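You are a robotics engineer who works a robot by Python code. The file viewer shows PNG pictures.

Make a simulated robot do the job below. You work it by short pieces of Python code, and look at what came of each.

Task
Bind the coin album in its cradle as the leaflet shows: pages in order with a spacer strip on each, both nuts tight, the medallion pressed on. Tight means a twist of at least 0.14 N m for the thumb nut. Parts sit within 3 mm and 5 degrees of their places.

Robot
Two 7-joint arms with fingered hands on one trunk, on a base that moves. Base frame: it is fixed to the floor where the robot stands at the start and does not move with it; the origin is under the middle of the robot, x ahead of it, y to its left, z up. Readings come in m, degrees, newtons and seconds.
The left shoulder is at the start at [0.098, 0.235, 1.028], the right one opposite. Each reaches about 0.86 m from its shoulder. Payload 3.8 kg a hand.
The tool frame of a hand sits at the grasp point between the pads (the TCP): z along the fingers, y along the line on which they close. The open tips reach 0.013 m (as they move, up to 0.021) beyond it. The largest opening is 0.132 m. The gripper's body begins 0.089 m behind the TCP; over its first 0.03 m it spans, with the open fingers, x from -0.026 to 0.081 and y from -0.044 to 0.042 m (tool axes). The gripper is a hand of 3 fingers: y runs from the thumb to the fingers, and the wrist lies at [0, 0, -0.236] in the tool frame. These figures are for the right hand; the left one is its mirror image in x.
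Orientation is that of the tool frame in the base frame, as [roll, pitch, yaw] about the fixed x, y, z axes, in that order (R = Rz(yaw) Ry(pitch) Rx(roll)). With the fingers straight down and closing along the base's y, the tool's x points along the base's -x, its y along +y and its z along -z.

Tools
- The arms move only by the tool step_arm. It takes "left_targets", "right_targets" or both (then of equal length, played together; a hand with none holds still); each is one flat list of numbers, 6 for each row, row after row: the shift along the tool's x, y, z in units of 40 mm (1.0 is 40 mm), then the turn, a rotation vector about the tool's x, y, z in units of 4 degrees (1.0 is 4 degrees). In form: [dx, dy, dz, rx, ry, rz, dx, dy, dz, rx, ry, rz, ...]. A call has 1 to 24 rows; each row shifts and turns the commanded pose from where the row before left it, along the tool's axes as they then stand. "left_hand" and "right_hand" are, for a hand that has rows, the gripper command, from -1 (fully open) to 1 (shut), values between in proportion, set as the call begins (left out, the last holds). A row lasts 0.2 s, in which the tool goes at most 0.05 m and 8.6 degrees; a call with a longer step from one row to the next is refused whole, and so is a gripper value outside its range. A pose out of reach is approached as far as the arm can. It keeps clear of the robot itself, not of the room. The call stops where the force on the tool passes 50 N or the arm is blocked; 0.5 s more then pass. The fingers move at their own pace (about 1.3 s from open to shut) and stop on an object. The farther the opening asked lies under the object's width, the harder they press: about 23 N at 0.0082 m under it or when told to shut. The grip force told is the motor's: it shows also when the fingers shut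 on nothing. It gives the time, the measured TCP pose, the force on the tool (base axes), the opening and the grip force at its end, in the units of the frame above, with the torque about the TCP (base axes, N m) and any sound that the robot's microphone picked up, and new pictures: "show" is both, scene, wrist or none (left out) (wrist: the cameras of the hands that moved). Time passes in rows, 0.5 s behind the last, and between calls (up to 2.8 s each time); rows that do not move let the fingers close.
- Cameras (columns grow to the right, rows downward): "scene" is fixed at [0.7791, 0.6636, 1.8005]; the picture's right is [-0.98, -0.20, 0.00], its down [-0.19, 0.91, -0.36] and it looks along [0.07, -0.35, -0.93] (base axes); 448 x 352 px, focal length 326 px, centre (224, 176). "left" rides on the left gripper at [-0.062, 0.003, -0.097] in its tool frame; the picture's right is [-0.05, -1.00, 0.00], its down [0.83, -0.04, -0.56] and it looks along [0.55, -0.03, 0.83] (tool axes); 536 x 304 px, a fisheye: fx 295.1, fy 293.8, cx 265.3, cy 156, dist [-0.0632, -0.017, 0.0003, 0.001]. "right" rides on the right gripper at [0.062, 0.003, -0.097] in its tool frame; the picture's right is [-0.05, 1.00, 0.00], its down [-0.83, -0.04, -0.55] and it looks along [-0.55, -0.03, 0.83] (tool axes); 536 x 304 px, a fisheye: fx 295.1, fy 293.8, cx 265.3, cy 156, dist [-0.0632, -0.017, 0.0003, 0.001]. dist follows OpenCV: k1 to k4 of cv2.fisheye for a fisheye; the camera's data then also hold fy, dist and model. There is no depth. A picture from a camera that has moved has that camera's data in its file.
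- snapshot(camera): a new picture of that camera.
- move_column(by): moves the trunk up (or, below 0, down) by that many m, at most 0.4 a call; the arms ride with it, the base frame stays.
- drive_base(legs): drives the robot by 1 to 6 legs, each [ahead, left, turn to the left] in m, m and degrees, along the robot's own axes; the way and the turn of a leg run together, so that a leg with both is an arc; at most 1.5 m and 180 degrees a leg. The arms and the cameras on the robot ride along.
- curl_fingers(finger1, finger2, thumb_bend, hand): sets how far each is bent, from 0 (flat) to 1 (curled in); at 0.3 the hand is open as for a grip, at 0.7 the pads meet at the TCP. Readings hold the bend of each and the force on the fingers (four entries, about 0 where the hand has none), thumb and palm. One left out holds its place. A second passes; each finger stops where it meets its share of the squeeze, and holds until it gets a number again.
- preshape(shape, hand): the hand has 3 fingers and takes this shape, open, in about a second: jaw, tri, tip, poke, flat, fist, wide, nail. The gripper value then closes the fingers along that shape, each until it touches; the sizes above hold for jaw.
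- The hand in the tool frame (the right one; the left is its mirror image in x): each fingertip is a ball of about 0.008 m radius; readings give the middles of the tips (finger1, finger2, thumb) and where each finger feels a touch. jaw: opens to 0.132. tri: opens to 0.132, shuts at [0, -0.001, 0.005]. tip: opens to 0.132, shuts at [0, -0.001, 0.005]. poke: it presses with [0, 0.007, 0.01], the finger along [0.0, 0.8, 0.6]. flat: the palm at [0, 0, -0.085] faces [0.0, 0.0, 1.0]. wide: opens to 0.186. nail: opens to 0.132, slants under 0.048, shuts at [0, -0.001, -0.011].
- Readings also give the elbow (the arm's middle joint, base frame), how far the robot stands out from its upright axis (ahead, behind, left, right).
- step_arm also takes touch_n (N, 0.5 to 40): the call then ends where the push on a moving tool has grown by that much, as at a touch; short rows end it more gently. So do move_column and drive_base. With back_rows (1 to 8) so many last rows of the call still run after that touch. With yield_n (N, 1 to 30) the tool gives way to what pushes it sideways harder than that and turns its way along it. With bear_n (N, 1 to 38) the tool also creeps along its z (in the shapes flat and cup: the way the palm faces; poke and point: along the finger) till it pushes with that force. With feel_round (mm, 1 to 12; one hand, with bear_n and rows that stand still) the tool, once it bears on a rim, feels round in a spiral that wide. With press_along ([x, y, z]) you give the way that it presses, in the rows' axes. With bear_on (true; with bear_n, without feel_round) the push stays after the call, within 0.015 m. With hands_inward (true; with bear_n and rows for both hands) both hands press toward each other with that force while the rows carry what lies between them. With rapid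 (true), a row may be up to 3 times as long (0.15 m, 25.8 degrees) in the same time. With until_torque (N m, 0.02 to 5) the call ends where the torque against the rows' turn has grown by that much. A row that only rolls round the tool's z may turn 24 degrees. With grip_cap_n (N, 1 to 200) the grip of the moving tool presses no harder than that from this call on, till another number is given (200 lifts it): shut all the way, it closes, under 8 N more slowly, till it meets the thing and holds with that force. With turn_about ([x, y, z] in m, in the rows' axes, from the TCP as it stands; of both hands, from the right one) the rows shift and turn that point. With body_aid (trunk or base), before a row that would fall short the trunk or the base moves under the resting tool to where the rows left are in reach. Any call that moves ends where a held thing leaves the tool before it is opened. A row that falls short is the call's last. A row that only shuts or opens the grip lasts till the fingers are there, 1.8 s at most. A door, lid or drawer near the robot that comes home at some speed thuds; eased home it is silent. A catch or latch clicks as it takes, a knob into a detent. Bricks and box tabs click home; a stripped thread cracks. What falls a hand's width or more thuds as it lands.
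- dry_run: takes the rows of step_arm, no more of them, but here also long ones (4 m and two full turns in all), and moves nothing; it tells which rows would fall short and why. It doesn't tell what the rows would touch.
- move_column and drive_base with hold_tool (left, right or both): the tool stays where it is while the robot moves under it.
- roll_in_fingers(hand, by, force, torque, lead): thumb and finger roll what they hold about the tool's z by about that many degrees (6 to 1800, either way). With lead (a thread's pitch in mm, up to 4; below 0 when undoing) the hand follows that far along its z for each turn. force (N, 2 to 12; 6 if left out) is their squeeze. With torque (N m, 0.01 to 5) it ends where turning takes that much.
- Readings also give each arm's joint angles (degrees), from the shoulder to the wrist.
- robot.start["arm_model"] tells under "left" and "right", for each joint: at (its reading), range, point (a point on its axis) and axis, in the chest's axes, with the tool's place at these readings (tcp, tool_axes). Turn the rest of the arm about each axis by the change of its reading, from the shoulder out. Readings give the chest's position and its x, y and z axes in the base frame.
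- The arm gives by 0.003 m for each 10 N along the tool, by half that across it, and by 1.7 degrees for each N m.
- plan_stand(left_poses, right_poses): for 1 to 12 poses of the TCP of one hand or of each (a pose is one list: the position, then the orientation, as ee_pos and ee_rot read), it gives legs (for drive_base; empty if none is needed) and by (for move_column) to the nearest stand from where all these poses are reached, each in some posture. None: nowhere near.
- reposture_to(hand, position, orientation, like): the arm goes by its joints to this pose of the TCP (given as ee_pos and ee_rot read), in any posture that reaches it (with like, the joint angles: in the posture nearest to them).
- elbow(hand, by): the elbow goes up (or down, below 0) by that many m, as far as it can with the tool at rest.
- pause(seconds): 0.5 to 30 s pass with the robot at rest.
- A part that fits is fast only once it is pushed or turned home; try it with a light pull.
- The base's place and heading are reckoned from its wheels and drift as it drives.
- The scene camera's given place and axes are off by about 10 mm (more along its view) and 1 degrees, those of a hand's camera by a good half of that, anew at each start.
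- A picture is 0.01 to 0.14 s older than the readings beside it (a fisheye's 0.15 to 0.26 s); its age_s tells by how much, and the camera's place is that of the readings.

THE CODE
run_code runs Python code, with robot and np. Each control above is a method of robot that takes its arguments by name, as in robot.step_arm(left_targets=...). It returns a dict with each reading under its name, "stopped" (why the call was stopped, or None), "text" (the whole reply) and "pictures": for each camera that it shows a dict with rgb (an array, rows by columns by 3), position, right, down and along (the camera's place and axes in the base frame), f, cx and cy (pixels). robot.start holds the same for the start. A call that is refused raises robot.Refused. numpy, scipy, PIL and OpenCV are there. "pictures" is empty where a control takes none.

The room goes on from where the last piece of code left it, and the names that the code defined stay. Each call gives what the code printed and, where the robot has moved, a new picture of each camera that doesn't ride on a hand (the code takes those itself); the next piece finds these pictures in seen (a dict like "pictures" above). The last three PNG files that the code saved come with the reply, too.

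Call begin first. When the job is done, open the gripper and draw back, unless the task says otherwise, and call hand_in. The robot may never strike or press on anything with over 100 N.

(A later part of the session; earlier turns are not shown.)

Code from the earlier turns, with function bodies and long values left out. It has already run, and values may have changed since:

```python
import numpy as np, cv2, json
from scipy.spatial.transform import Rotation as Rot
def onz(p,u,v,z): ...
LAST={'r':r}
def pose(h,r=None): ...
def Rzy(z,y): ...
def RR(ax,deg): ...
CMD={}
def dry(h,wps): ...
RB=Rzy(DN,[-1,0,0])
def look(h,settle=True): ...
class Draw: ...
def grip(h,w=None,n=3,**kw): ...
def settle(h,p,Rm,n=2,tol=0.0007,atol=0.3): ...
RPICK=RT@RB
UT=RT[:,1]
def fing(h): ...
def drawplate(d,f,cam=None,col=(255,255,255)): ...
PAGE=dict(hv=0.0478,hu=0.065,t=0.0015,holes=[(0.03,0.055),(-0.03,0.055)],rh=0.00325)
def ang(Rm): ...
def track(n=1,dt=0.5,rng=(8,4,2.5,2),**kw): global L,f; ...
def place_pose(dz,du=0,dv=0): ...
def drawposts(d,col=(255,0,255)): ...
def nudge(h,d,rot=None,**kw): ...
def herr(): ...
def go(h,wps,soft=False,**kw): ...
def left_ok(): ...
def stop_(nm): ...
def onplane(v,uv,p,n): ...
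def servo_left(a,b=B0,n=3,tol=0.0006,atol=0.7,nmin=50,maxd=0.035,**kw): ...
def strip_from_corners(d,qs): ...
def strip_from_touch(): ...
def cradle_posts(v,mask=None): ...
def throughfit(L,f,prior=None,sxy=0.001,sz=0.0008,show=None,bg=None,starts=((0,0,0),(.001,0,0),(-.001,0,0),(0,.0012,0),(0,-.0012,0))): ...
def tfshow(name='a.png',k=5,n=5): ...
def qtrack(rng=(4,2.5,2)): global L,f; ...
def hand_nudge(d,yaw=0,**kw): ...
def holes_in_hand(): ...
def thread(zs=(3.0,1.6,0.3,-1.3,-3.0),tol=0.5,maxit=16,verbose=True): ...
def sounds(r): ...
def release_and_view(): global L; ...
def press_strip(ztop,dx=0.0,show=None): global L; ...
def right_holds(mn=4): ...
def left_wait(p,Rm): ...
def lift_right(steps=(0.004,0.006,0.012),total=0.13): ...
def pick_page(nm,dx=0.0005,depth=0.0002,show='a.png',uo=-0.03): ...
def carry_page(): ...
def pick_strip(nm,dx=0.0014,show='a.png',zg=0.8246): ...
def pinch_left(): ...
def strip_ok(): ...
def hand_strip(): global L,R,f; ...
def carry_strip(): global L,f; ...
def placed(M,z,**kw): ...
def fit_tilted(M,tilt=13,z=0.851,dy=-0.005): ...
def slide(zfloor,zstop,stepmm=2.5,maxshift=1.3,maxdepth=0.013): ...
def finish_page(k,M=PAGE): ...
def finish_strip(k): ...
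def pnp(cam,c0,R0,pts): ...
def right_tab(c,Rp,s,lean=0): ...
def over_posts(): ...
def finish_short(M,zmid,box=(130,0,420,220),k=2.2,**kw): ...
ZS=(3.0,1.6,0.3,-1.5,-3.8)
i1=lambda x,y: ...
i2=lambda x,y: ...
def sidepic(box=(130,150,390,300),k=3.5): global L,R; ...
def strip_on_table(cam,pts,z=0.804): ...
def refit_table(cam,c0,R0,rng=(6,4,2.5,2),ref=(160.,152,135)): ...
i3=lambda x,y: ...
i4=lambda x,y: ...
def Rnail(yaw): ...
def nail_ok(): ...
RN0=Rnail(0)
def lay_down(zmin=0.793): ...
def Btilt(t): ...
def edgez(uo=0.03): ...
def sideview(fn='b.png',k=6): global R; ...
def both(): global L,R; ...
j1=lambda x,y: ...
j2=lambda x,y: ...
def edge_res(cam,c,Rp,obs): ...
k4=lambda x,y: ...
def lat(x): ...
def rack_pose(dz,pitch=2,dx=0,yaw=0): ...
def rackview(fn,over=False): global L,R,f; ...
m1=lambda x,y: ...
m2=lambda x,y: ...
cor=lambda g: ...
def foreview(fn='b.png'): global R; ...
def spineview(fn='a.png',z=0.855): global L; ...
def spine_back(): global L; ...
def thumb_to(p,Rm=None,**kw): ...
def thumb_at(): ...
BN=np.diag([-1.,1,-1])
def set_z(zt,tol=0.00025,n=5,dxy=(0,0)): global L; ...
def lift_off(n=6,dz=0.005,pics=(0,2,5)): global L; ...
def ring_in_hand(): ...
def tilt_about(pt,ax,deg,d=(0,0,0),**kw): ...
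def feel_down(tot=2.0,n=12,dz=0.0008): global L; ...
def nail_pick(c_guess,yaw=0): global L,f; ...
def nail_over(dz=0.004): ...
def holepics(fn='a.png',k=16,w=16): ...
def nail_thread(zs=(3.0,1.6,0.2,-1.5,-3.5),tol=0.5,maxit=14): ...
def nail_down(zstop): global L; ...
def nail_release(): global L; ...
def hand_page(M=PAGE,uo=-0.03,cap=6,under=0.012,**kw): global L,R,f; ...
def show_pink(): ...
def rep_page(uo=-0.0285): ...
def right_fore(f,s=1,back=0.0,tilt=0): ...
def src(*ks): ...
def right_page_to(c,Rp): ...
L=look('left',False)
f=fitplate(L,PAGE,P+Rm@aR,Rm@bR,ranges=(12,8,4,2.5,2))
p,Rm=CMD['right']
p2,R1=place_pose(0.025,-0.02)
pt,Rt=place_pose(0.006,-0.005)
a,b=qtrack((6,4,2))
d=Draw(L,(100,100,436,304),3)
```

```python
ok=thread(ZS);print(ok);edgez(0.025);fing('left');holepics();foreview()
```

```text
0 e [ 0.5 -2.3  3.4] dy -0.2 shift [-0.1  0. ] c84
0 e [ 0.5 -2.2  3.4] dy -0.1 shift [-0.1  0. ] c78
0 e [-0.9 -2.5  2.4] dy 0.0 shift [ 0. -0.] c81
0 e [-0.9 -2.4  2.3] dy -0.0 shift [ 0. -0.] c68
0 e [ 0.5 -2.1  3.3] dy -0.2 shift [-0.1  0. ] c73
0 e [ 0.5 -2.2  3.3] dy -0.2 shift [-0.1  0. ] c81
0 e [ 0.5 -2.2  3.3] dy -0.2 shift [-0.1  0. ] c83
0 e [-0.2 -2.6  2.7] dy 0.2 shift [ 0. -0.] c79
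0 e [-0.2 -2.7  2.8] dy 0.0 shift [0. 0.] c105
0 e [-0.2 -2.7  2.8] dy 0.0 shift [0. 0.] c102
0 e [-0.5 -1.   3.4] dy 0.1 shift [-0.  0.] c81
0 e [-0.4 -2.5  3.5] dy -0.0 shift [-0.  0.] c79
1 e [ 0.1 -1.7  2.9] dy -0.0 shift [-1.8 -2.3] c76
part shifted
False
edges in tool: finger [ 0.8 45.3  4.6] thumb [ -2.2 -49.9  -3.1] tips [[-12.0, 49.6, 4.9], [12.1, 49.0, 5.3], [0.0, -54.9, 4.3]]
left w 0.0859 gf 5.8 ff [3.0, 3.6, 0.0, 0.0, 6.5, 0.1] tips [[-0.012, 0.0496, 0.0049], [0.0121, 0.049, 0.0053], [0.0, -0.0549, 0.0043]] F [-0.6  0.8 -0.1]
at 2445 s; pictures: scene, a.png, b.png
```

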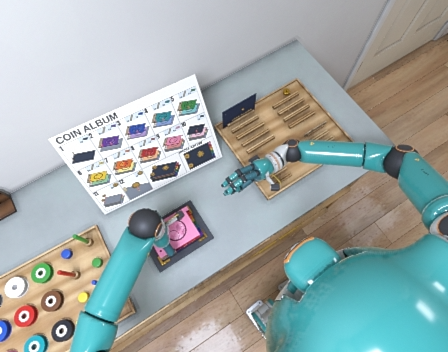

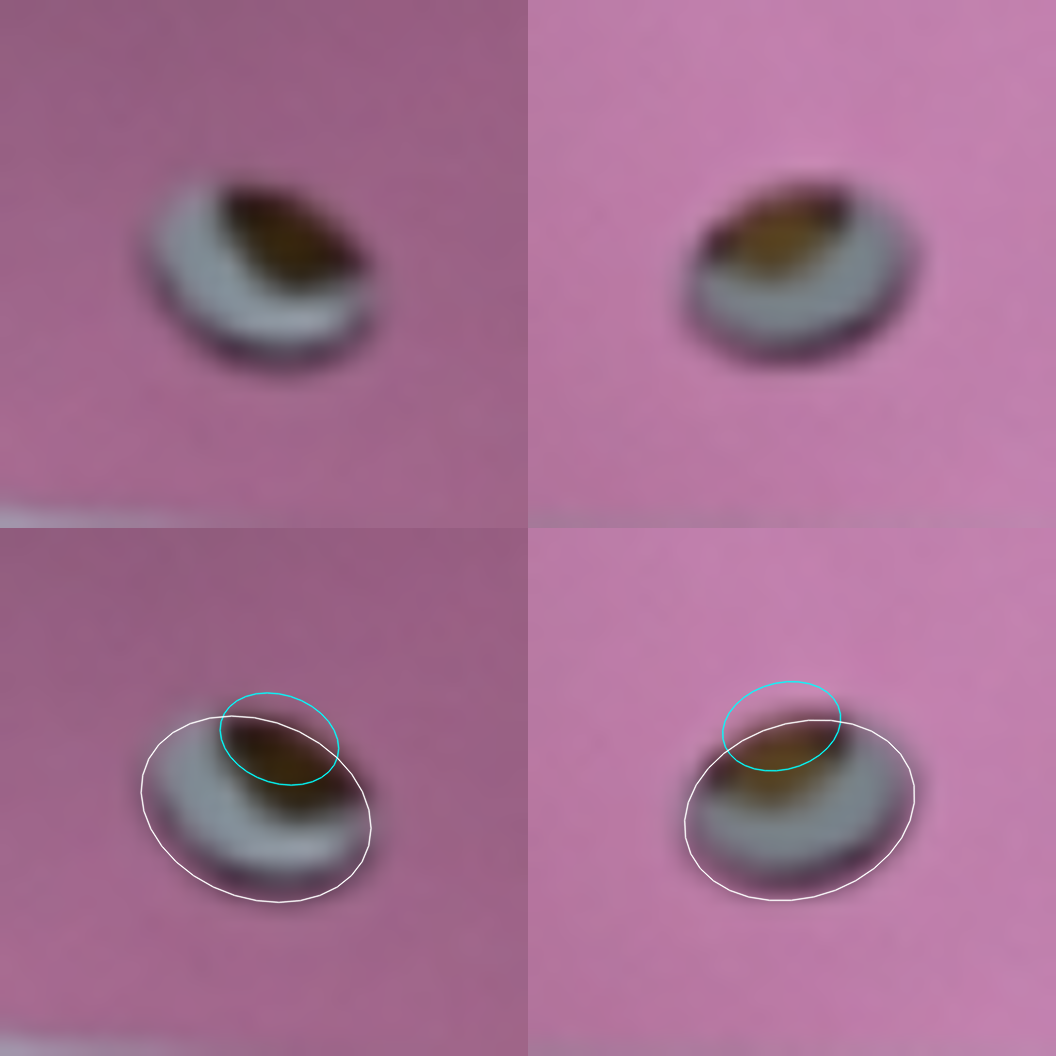

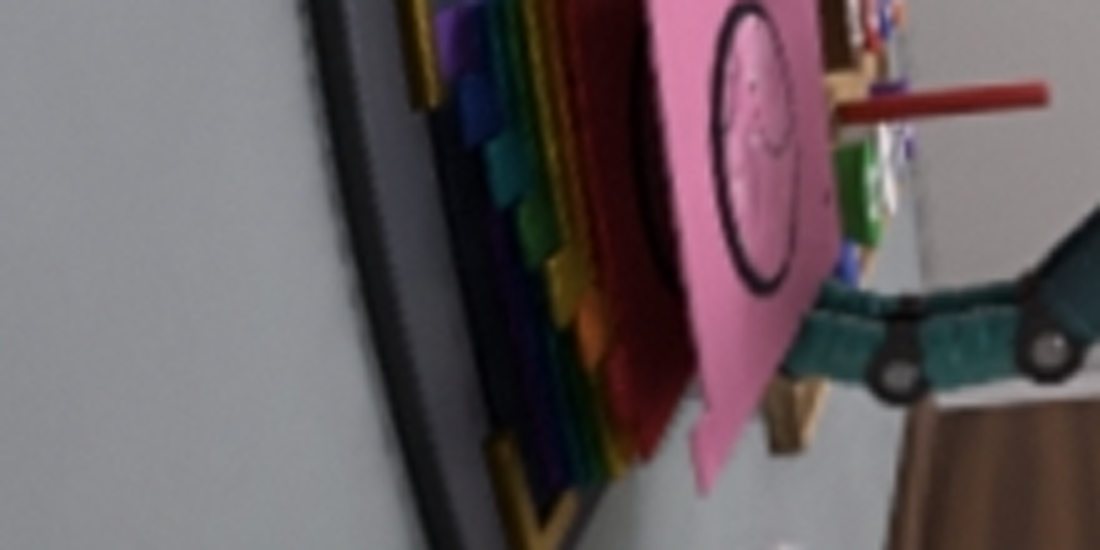

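```python
track(2,1.0);rep_page();edgez(0.025);print((herr()*1000).round(1));print(throughfit(L,f)[0]*1000)
```

```text
in hand [-25.6  -2.3   3.1] [5.8 4.9 1.5] inl 137 [18, 16] w 0.0847 ff [2.3, 3.0, 0.0, 0.1, 5.2, 0.1] touch z [0.0058, 0.0039, -0.0026]
in hand [-25.6  -2.3   3.3] [6.  4.8 1.5] inl 137 [18, 16] w 0.0849 ff [2.1, 2.8, 0.0, 0.1, 4.8, 0.0] touch z [0.0063, 0.0035, -0.0029]
[0.3432 1.0497 0.8513] [4.4 0.6 0.3] corners z [0.8557, 0.8458, 0.8568, 0.8468]
edges in tool: finger [ 0.8 44.7  4.6] thumb [ -2.2 -50.5  -3.3] tips [[-12.0, 49.6, 4.9], [12.1, 49.0, 5.3], [0.2, -56.6, 3.5]]
[[-1.3 -1.6  2.7]
 [-1.3 -1.9  3.3]]
[[-0.5164 -1.6443  3.1324]
 [-0.5125 -1.658   3.7712]]
at 2447 s; pictures: scene
```

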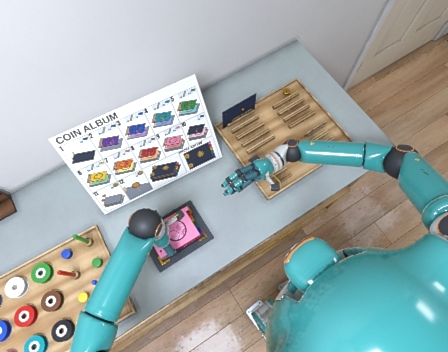

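```python
ok=thread((2.6,1.4,0.2,-1.5,-3.8),tol=0.6);print(ok);edgez(0.025);rep_page();fing('left');holepics();foreview()
```

```text
0 e [-0.1 -1.7  3. ] dy -0.0 shift [-0.2 -0.3] c84
0 e [-0.1 -1.7  3. ] dy -0.1 shift [-0.3 -0.4] c73
0 e [-0.  -1.3  1.5] dy -0.1 shift [-0.3 -0.4] c115
1 e [ 0.  -1.3  1.5] dy -0.1 shift [-0.2 -0.4] c116
2 e [-0.  -0.7  0.9] dy 0.2 shift [-0.3 -0.4] c96
3 e [-0.2  0.3 -1.3] dy 0.8 shift [-0.3 -0.5] c204
4 e [-0.4  0.2 -3.9] dy 0.2 shift [ 0.7 -1.5] c287
True
edges in tool: finger [ 0.9 44.8  6.3] thumb [ -2.7 -50.   -5. ] tips [[-12.2, 48.6, 6.5], [12.2, 47.9, 5.2], [1.0, -55.0, 3.9]]
[0.3431 1.0521 0.8434] [ 5.2  2.7 -0.1] corners z [0.847, 0.8353, 0.8515, 0.8398]
left w 0.0815 gf 0.7 ff [0.7, 1.5, 0.0, 0.0, 2.3, 0.1] tips [[-0.0122, 0.0486, 0.0065], [0.0122, 0.0479, 0.0052], [0.001, -0.055, 0.0039]] F [ 0.9 -0.8  1.7]
at 2454 s; pictures: scene, a.png, b.png
```

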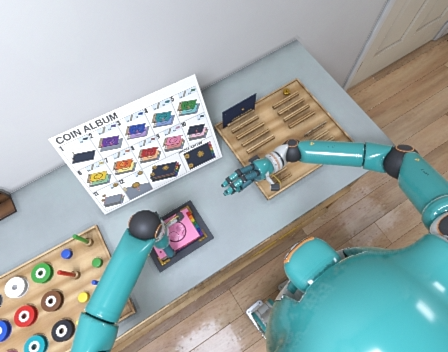

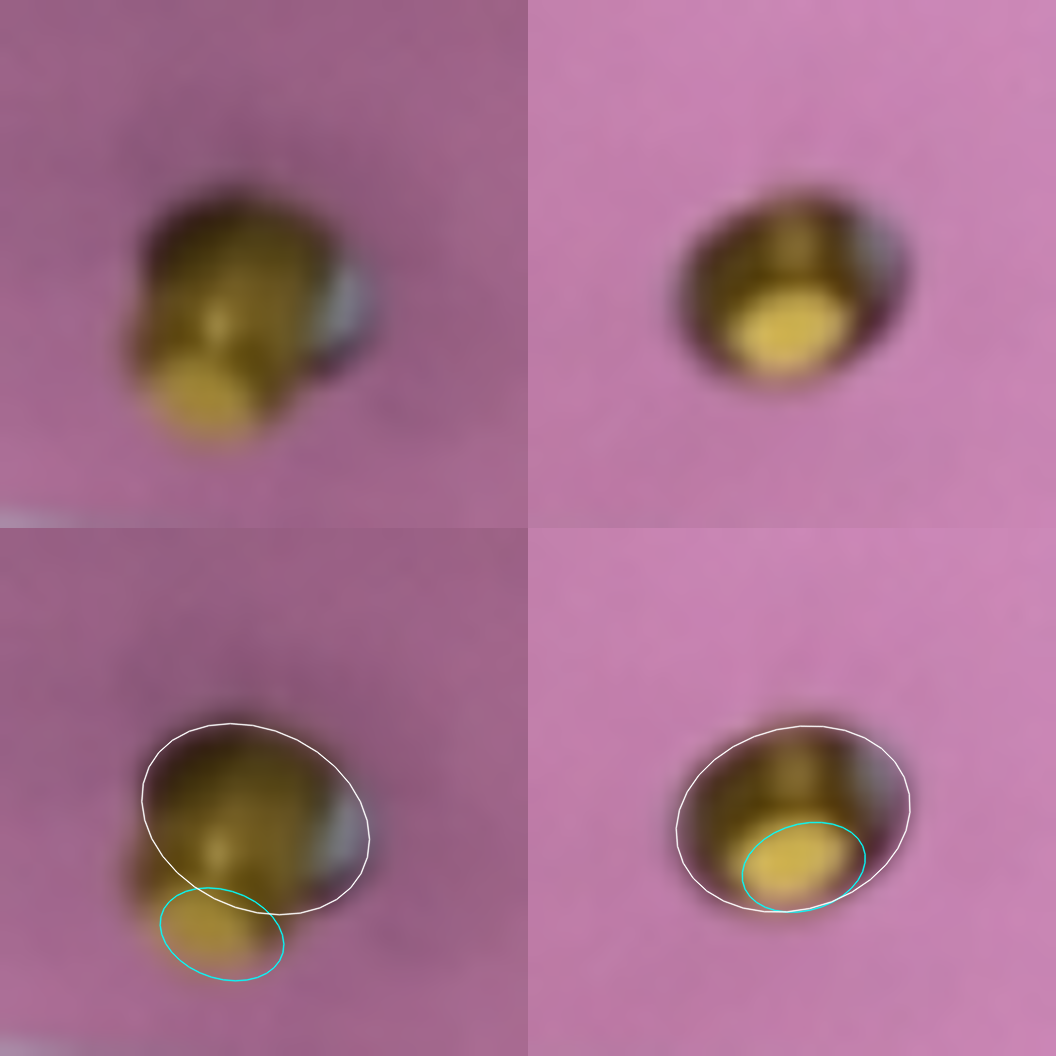

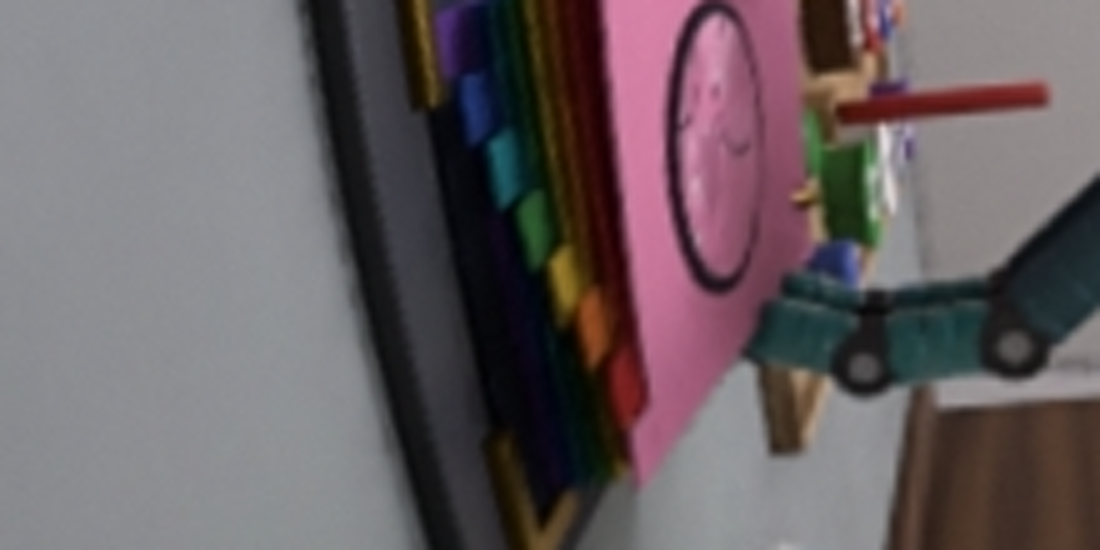

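```python
release_and_view();g=placed(PAGE,0.8365,sides='TBHE');Draw(L,(130,0,420,220),3).save('a.png');foreview()
```

```text
sounds []
placed: holes [[-0.4, -0.4], [-0.4, -0.4]] z [0.8368 0.8369] z if on posts [0.8363 0.8365] rot [-0.1  0.2 -0. ] inl 123 / 136
at 2459 s; pictures: scene, a.png, b.png
```

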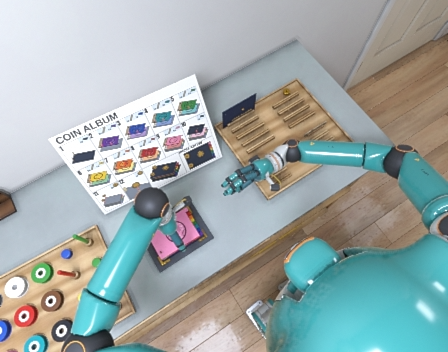

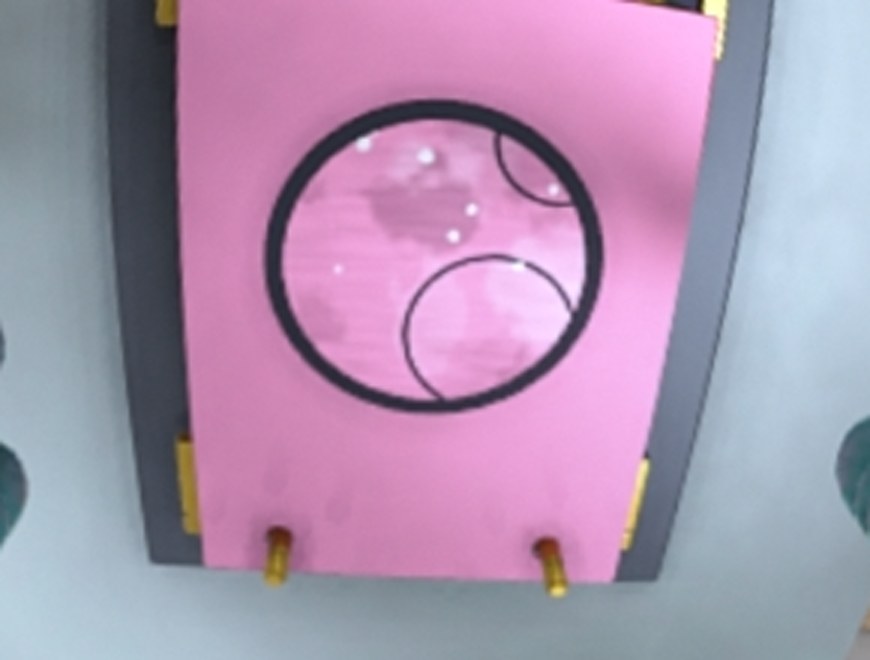

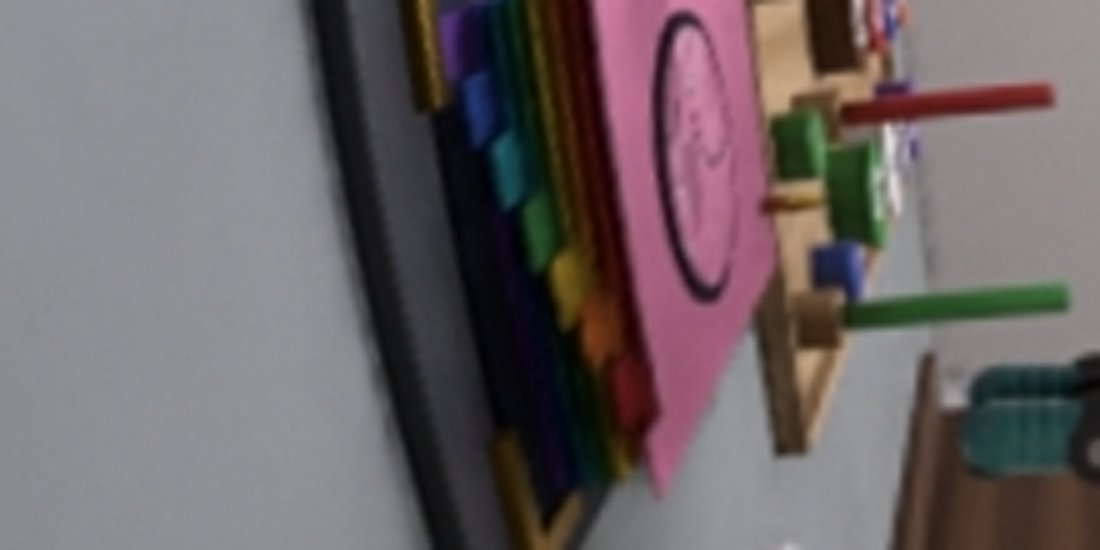

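```python
spineview('a.png',z=0.853);Draw(L,(200,35,340,135),7).save('b.png');spine_back()
go('right',[([0.36,0.78,0.95],None),([0.36,0.70,1.0],RR([1,0,0],30)@RB),([0.36,0.62,1.0],RPICK)],step=0.03,ang=6)
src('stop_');print(stop_('R1'))
R=look('right');d=Draw(R,(0,0,536,304),2);top=stop_('R1');d.line([top-0.048*UT,top+0.048*UT],(255,255,255));d.save('r.png')
```

```text
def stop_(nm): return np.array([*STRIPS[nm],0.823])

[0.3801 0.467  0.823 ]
at 2480 s; pictures: scene, a.png, b.png, r.png
```

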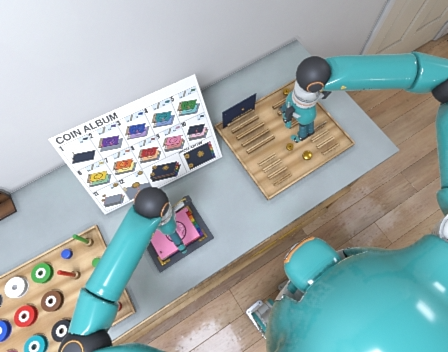

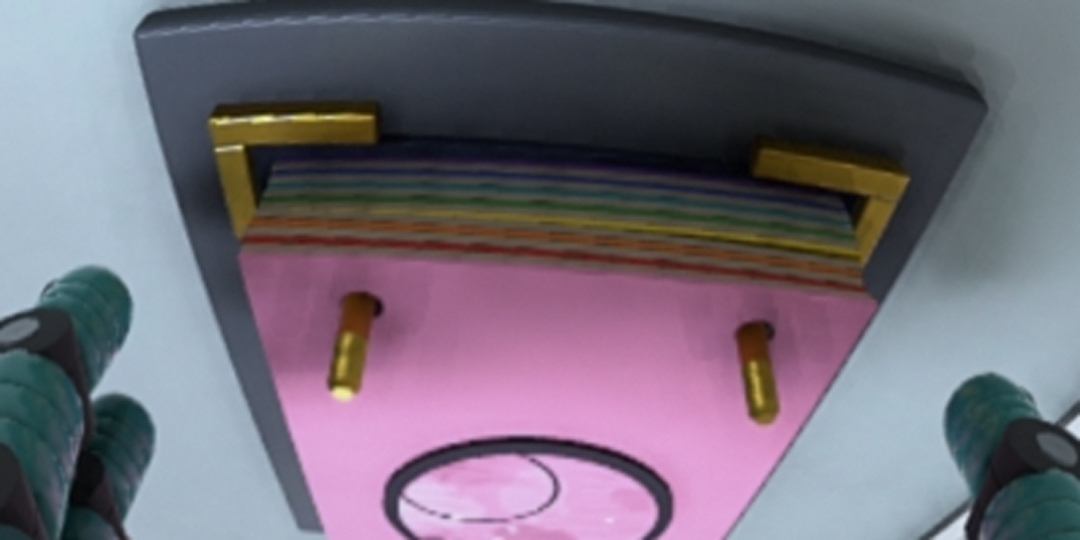

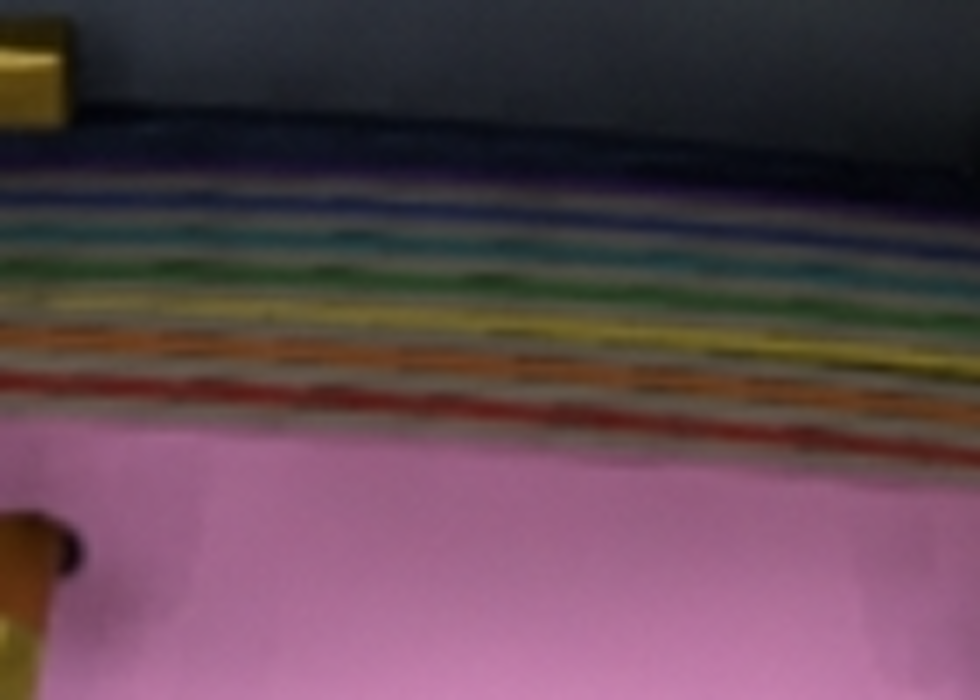

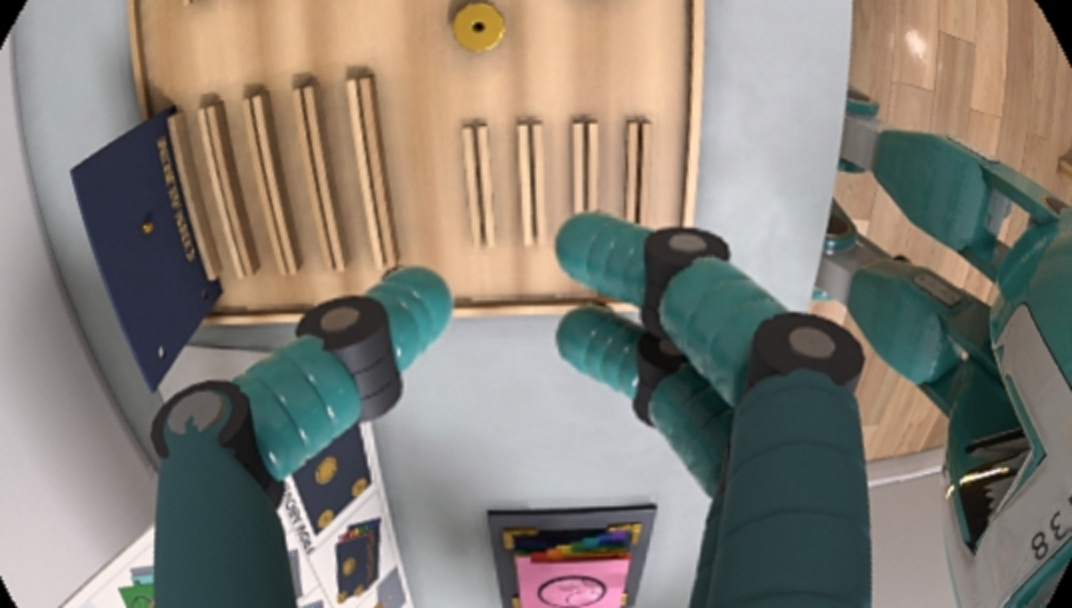

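```python
RLAY=RR([1,0,0],22)@RB;print(RB,RPICK)
print(dry('right',[([0.346,0.75,0.92],RB),([0.346,0.85,0.86],RLAY),([0.346,0.85,0.817],RLAY)]))
pick_strip('R1',dx=0.001)
R=look('right');Draw(R,(120,0,420,304),3).save('r.png')
```

```text
[[-0. -1.  0.]
 [-1.  0.  0.]
 [-0.  0. -1.]] [[-0.0209 -0.9998  0.    ]
 [-0.9998  0.0209  0.    ]
 [ 0.      0.     -1.    ]]
every row is in reach
right fingertips at the last pose, as now bent (base frame): [[0.829, 0.356, 0.808], [0.845, 0.371, 0.817], [0.864, 0.336, 0.814]]
down err [ 0.1 -0.9 -1. ] [0.0, 0.1, 0.0, 0.0, 0.0, 0.1]
right w 0.0023 gf 3.2 ff [2.3, 1.9, 0.0, 0.0, 1.7, 0.1] tips [[0.0125, 0.0083, 0.0049], [-0.0125, 0.0081, 0.0049], [0.0007, -0.0086, 0.0027]] F [-2.8 -0.1  2.6]
right w 0.0018 gf 3.5 ff [0.8, 1.1, 0.1, 0.1, 1.8, 0.1] tips [[0.0125, 0.0083, 0.0049], [-0.0125, 0.0081, 0.0049], [-0.0002, -0.009, 0.0024]] F [ 0.8 -0.6 -0.5]
at 2495 s; pictures: scene, a.png, r.png
```

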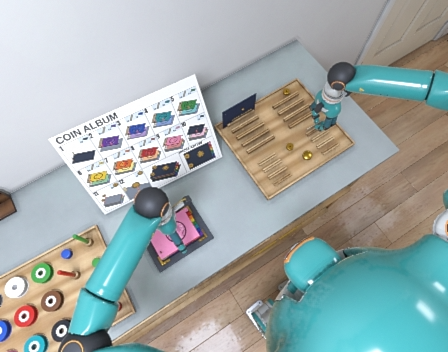

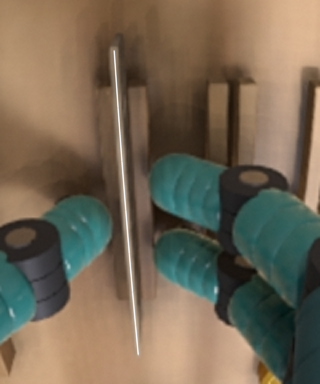

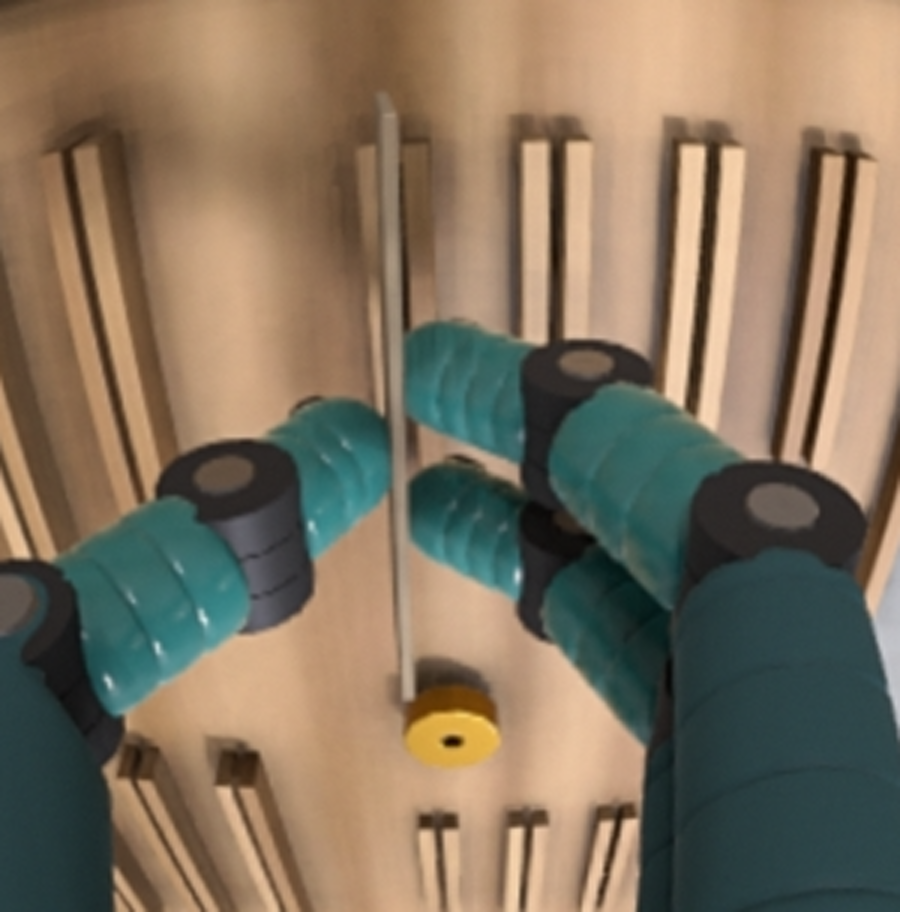

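```python
RD=Rzy([0,0,-1],[0,1,0])
for nm,Rl in (('alongX',RR([1,0,0],22)@RD),('alongY',RR([0,1,0],-22)@RB)):
    print(nm,Rl[:,2].round(2),dry('right',[([0.36,0.55,0.90],RPICK),([0.346,0.75,0.89],Rl),([0.346,0.85,0.86],Rl),([0.346,0.85,0.817],Rl)]))
print(LAST['r']['right_joints'] if 'right_joints' in LAST['r'] else [k for k in LAST['r'] if 'right' in k])
```

```text
alongX [ 0.    0.37 -0.93] every row is in reach
right fingertips at the last pose, as now bent (base frame): [[0.844, 0.364, 0.816], [0.861, 0.347, 0.816], [0.841, 0.344, 0.811]]
alongY [ 0.37  0.   -0.93] every row is in reach
right fingertips at the last pose, as now bent (base frame): [[0.834, 0.344, 0.81], [0.851, 0.361, 0.81], [0.853, 0.342, 0.818]]
['right_ee_pos', 'right_ee_rot', 'right_contact_force', 'right_mean force', 'right_wrist_torque', 'right_width', 'right_finger_force', 'right_shape', 'right_bend', 'right_finger forces', 'right_fingertips', 'right_touch', 'right_joint angles', 'right_elbow']
at 2495 s; pictures: scene
```

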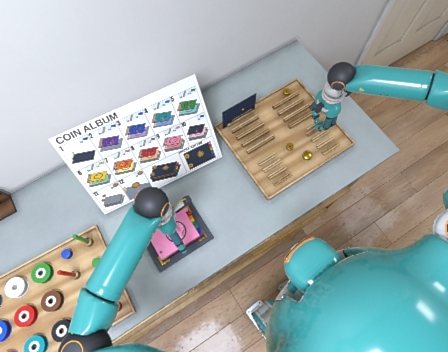

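```python
RLAY=RR([1,0,0],22)@RD
go('right',[([0.36,0.55,0.875],RPICK),([0.346,0.66,0.87],RR([0,0,1],-45)@RB),([0.346,0.78,0.86],RD),([0.346,0.85,0.835],RLAY)],step=0.02,ang=5);fing('right')
R=settle('right',[0.346,0.85,0.830],RLAY,n=1)
r=go('right',[([0.346,0.85,0.819],RLAY)],step=0.002,touch_n=1.5,soft=True,check=False)
R=look('right');print(R['tool'][0]);fing('right');Draw(R,(120,0,420,304),3).save('r.png')
```

```text
right w 0.0018 gf 4.1 ff [0.7, 0.9, 0.0, 0.0, 1.7, 0.0] tips [[0.0125, 0.0083, 0.0049], [-0.0125, 0.0081, 0.0049], [-0.0002, -0.009, 0.0024]] F [0.3 0.3 0.9]
[0.3463 0.851  0.8184]
right w 0.0018 gf 3.7 ff [0.7, 1.0, 0.1, 0.0, 1.8, 0.1] tips [[0.0125, 0.0083, 0.0049], [-0.0125, 0.0081, 0.0049], [-0.0002, -0.009, 0.0024]] F [-0.5 -0.6  0.8]
at 2505 s; pictures: scene, r.png
```

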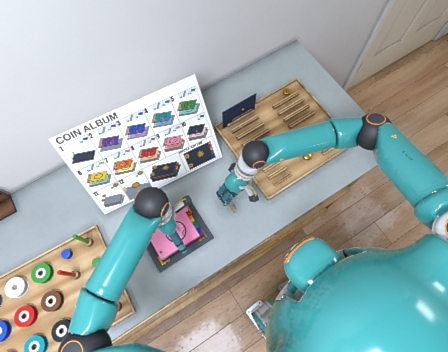

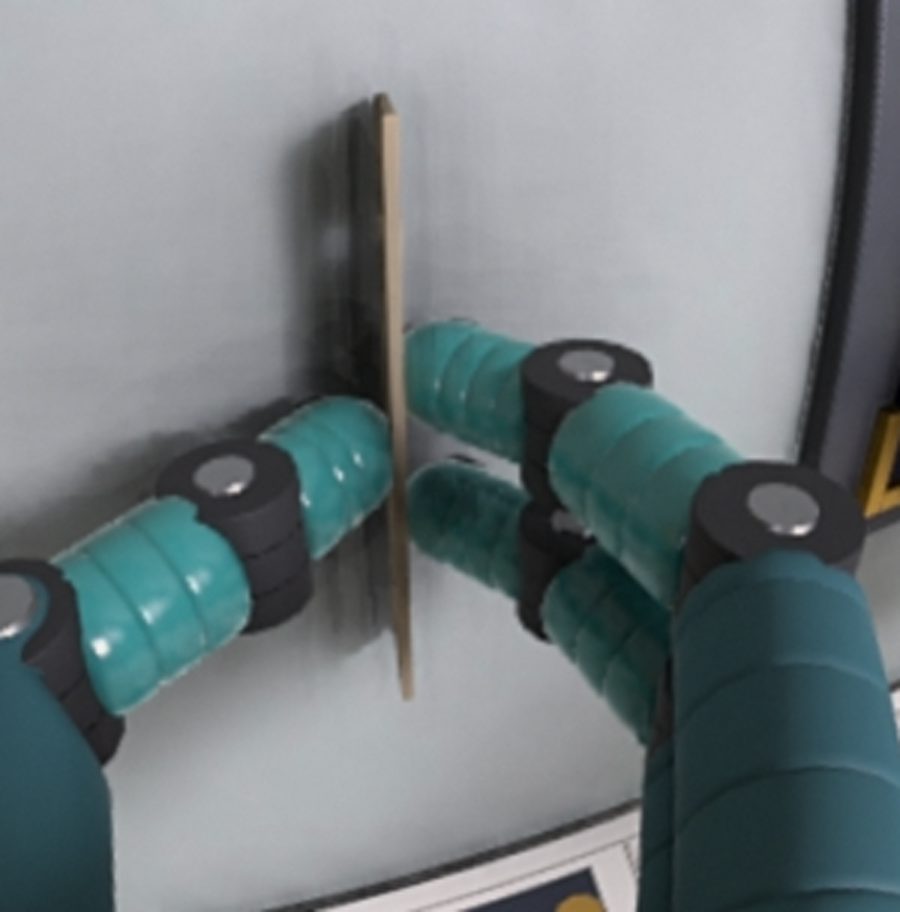

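```python
r=grip('right',0.011,n=4,grip_cap_n=10);s=sounds(r);CMD['right']=pose('right')
r=nudge('right',[0,-0.012,0.001],step=0.002);s+=sounds(r)
r=nudge('right',[0,-0.004,0.03],step=0.006);s+=sounds(r);print(s)
go('right',[([0.346,0.83,0.89],RD)],step=0.02)
R=look('right');Draw(R,(120,0,420,304),3).save('r.png')
```

```text
[]
at 2512 s; pictures: scene, r.png
```

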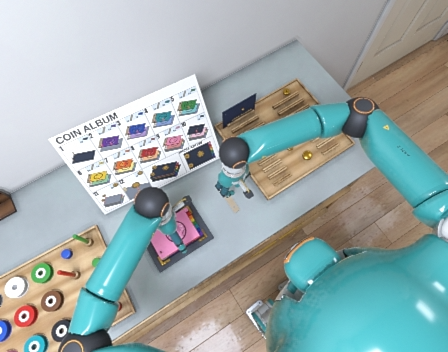

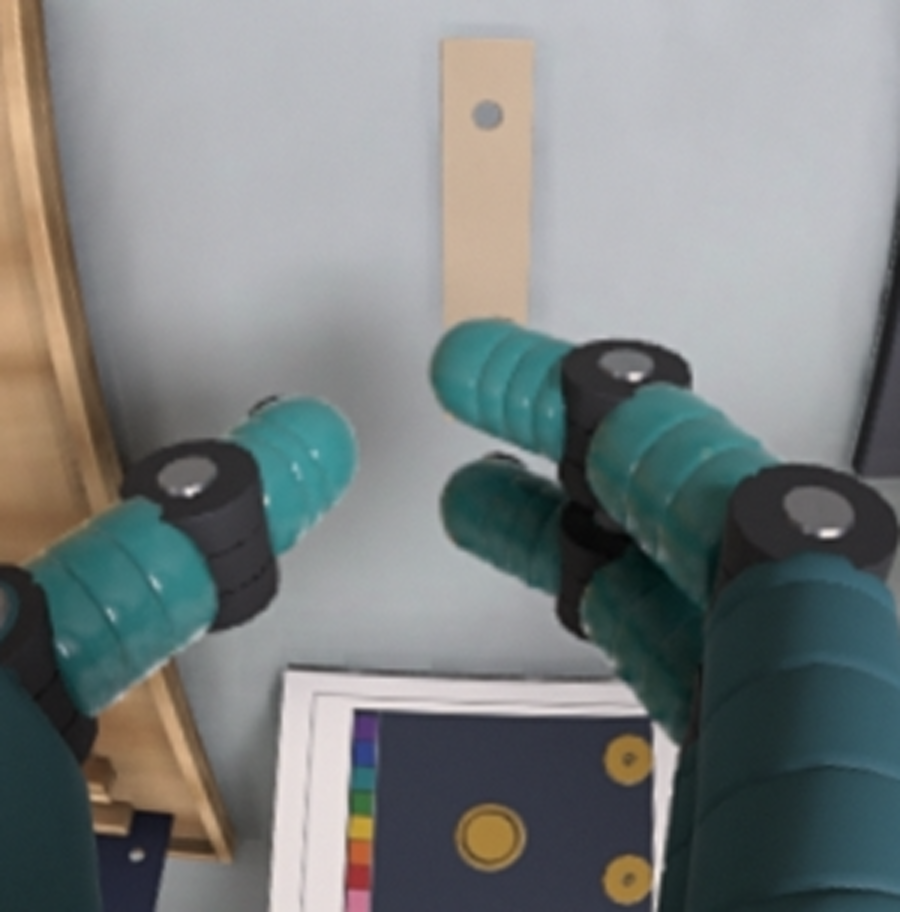

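```python
h=onz(R,120+487/3,115/3,0.802);e=onz(R,120+487/3,310/3,0.802);print(h,e)
cg=[h[0]+0.03,h[1]+(e[1]-h[1])*0.03/(e[0]-h[0])];print(cg)
go('right',[([0.35,0.72,0.96],RR([0,0,1],-45)@RB),([0.38,0.58,1.0],RPICK)],step=0.03,ang=6)
go('left',[([0.345,1.0,0.925],RN0)],step=0.03,ang=7)
nail_pick(cg,0)
d=Draw(L,(100,0,440,304),2.5);drawplate(d,f);d.save('l.png')
```

```text
[0.3162 0.8489 0.802 ] [0.3638 0.8478 0.802 ]
[np.float64(0.3461915256213931), np.float64(0.8482186324980382)]
fit d(mm) [-0.1 -1.4 -0.3] deg [-0.1 -0.2 -1.8] extra [] inl 113 / 128 [13, 14] rms 0.31 sd [0.1 0.  0.2] [0.3 0.2 0. ]
servo: in hand [ 0.  -1.3  6.6] [-0.3 -0.3  0. ] inl 116 [12, 17] rms 0.29
STOPPED stopped in row 8 (left hand): the force on the tool changed by as much as was asked; the commanded pose now lies on the row's line, as far along as the tool got
[0.347  0.8471 0.7974] [0.1, 0.7, 0.1, 0.0, 0.0, 0.0]
left w 0.0135 gf 4.7 ff [2.7, 2.7, 0.2, 0.0, 4.9, 0.1] tips [[-0.0125, 0.0143, -0.011], [0.0117, 0.0141, -0.0108], [-0.0002, -0.0168, -0.0119]] F [-0.4  0.1  3.7]
left w 0.0129 gf 5.1 ff [1.9, 1.9, 0.1, 0.0, 3.6, 0.0] tips [[-0.0125, 0.0131, -0.0107], [0.0131, 0.0128, -0.0117], [-0.0002, -0.0168, -0.0119]] F [-1.1 -0.4  0.6]
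in hand [ 0.3 -1.1 -4.7] [ 0.49 -0.37  0.12] 94
at 2533 s; pictures: scene, l.png
```

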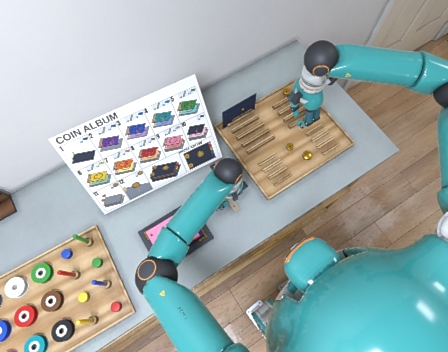

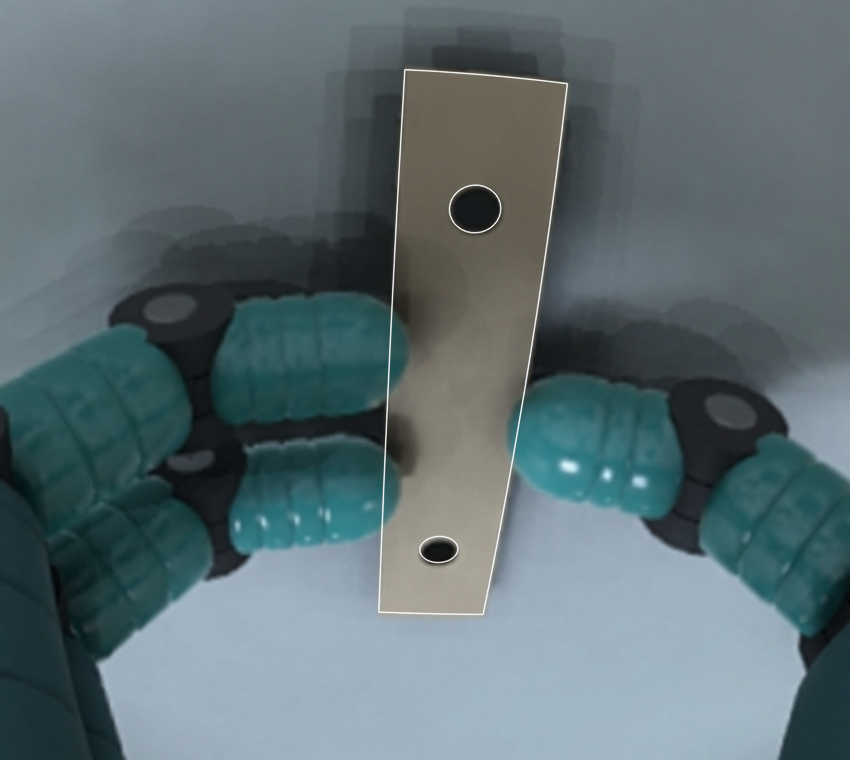

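```python
nail_over(0.0035);holepics('b.png',k=12);ok=nail_thread();print(ok);holepics('a.png',k=12)
```

```text
over posts [-0.1 -0.9 -5.3] [ 0.47 -0.89  0.33] 95 [[-0.4, 1.0, 4.6], [-0.4, 1.1, 4.5]]
left w 0.0128 gf 4.7 ff [1.8, 1.7, 0.0, 0.0, 3.5, 0.1] tips [[-0.0125, 0.0138, -0.0114], [0.0115, 0.0138, -0.0114], [-0.0002, -0.0168, -0.0119]] F [-0.7 -0.4  0.6]
0 E [[-0.6, -1.0, 2.6], [-0.6, -0.3, 2.8]] shift [0.3 0. ] c310 ff [1.9, 1.8, 3.7]
0 E [[0.2, 0.4, 3.4], [0.2, -0.1, 3.1]] shift [-0.4 -0.2] c374 ff [1.8, 1.8, 3.6]
1 E [[0.7, 0.1, 2.8], [0.7, 0.5, 2.6]] shift [-0.4 -0.2] c384 ff [1.9, 1.8, 3.7]
1 E [[-0.1, -0.5, 1.3], [-0.1, -0.5, 1.3]] shift [0.3 0.2] c422 ff [1.6, 1.6, 3.1]
1 E [[-0.3, -0.5, 1.1], [-0.3, -0.6, 1.1]] shift [0.3 0.3] c348 ff [1.7, 1.5, 3.0]
1 E [[0.2, -0.0, 1.4], [0.2, -0.3, 1.2]] shift [0.3 0.5] c412 ff [1.7, 1.5, 3.0]
2 E [[0.8, 0.4, 2.3], [0.8, 0.2, 1.7]] shift [-0.2  0.3] c414 ff [1.6, 1.3, 3.0]
2 E [[0.1, 0.8, -1.4], [0.1, 0.9, -1.7]] shift [0.4 0.7] c210 ff [1.5, 1.4, 2.9]
3 E [[0.1, -0.5, -2.6], [0.1, -0.3, -3.0]] shift [2.  2.2] c295 ff [1.7, 1.4, 0.0]
part shifted
False
at 2549 s; pictures: scene, b.png, a.png
```

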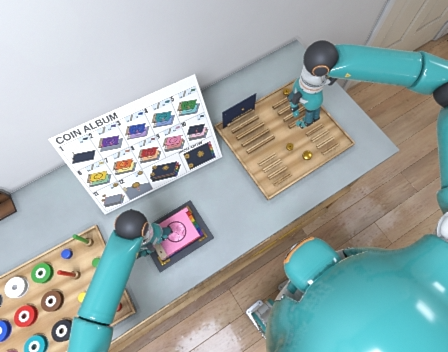

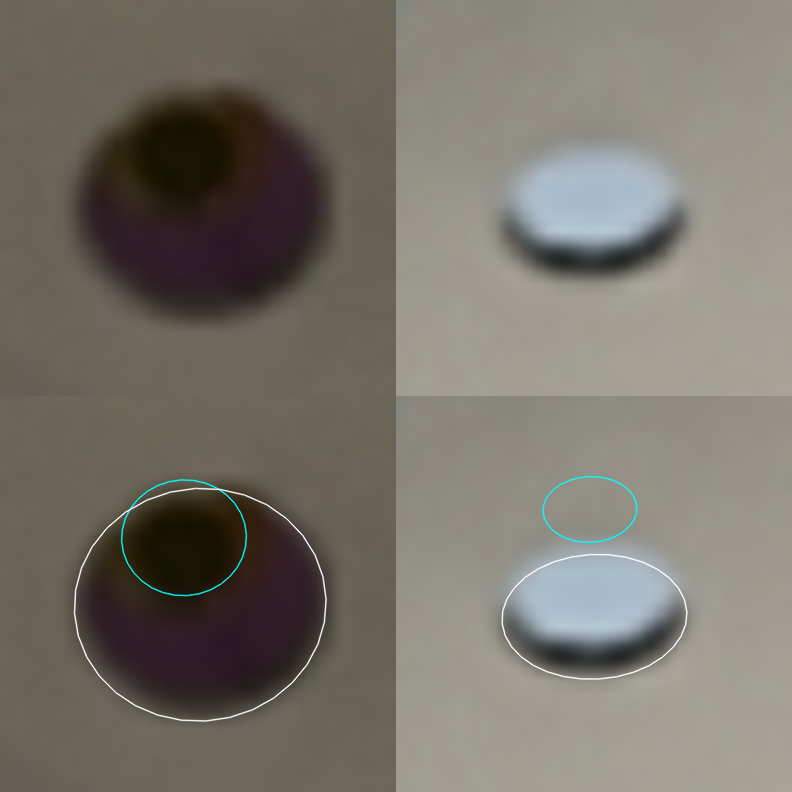

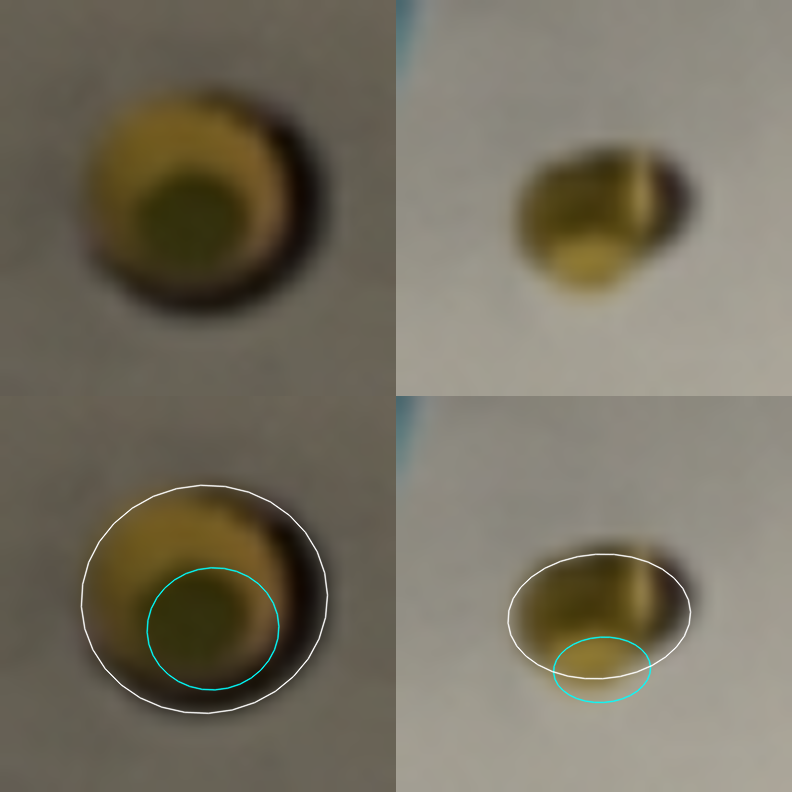

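```python
a,b=qtrack();print((a*1000).round(1),np.degrees(Rot.from_matrix(BN.T@b).as_rotvec()).round(1),f['n'],(herr()*1000).round(1).tolist());fing('left');print(LAST['r'].get('left_touch'),L['tool'][0])
d=Draw(L,(100,0,440,304),3);drawplate(d,f);d.save('l.png')
```

```text
[-0.2 -3.1 -2.7] [ 0.8 -0.7  0.3] 80 [[-1.1, -1.6, -4.1], [-1.1, -1.7, -3.9]]
left w 0.0072 gf 0.0 ff [1.6, 0.1, 0.0, 0.1, 0.1, 0.0] tips [[-0.0115, 0.0126, -0.0098], [0.0124, 0.0103, -0.0112], [-0.0005, -0.0122, -0.013]] F [0.5 1.2 0.3]
[[-0.0107, 0.0073, -0.0029], None, None] [0.3444 1.1078 0.8458]
at 2550 s; pictures: scene, l.png
```

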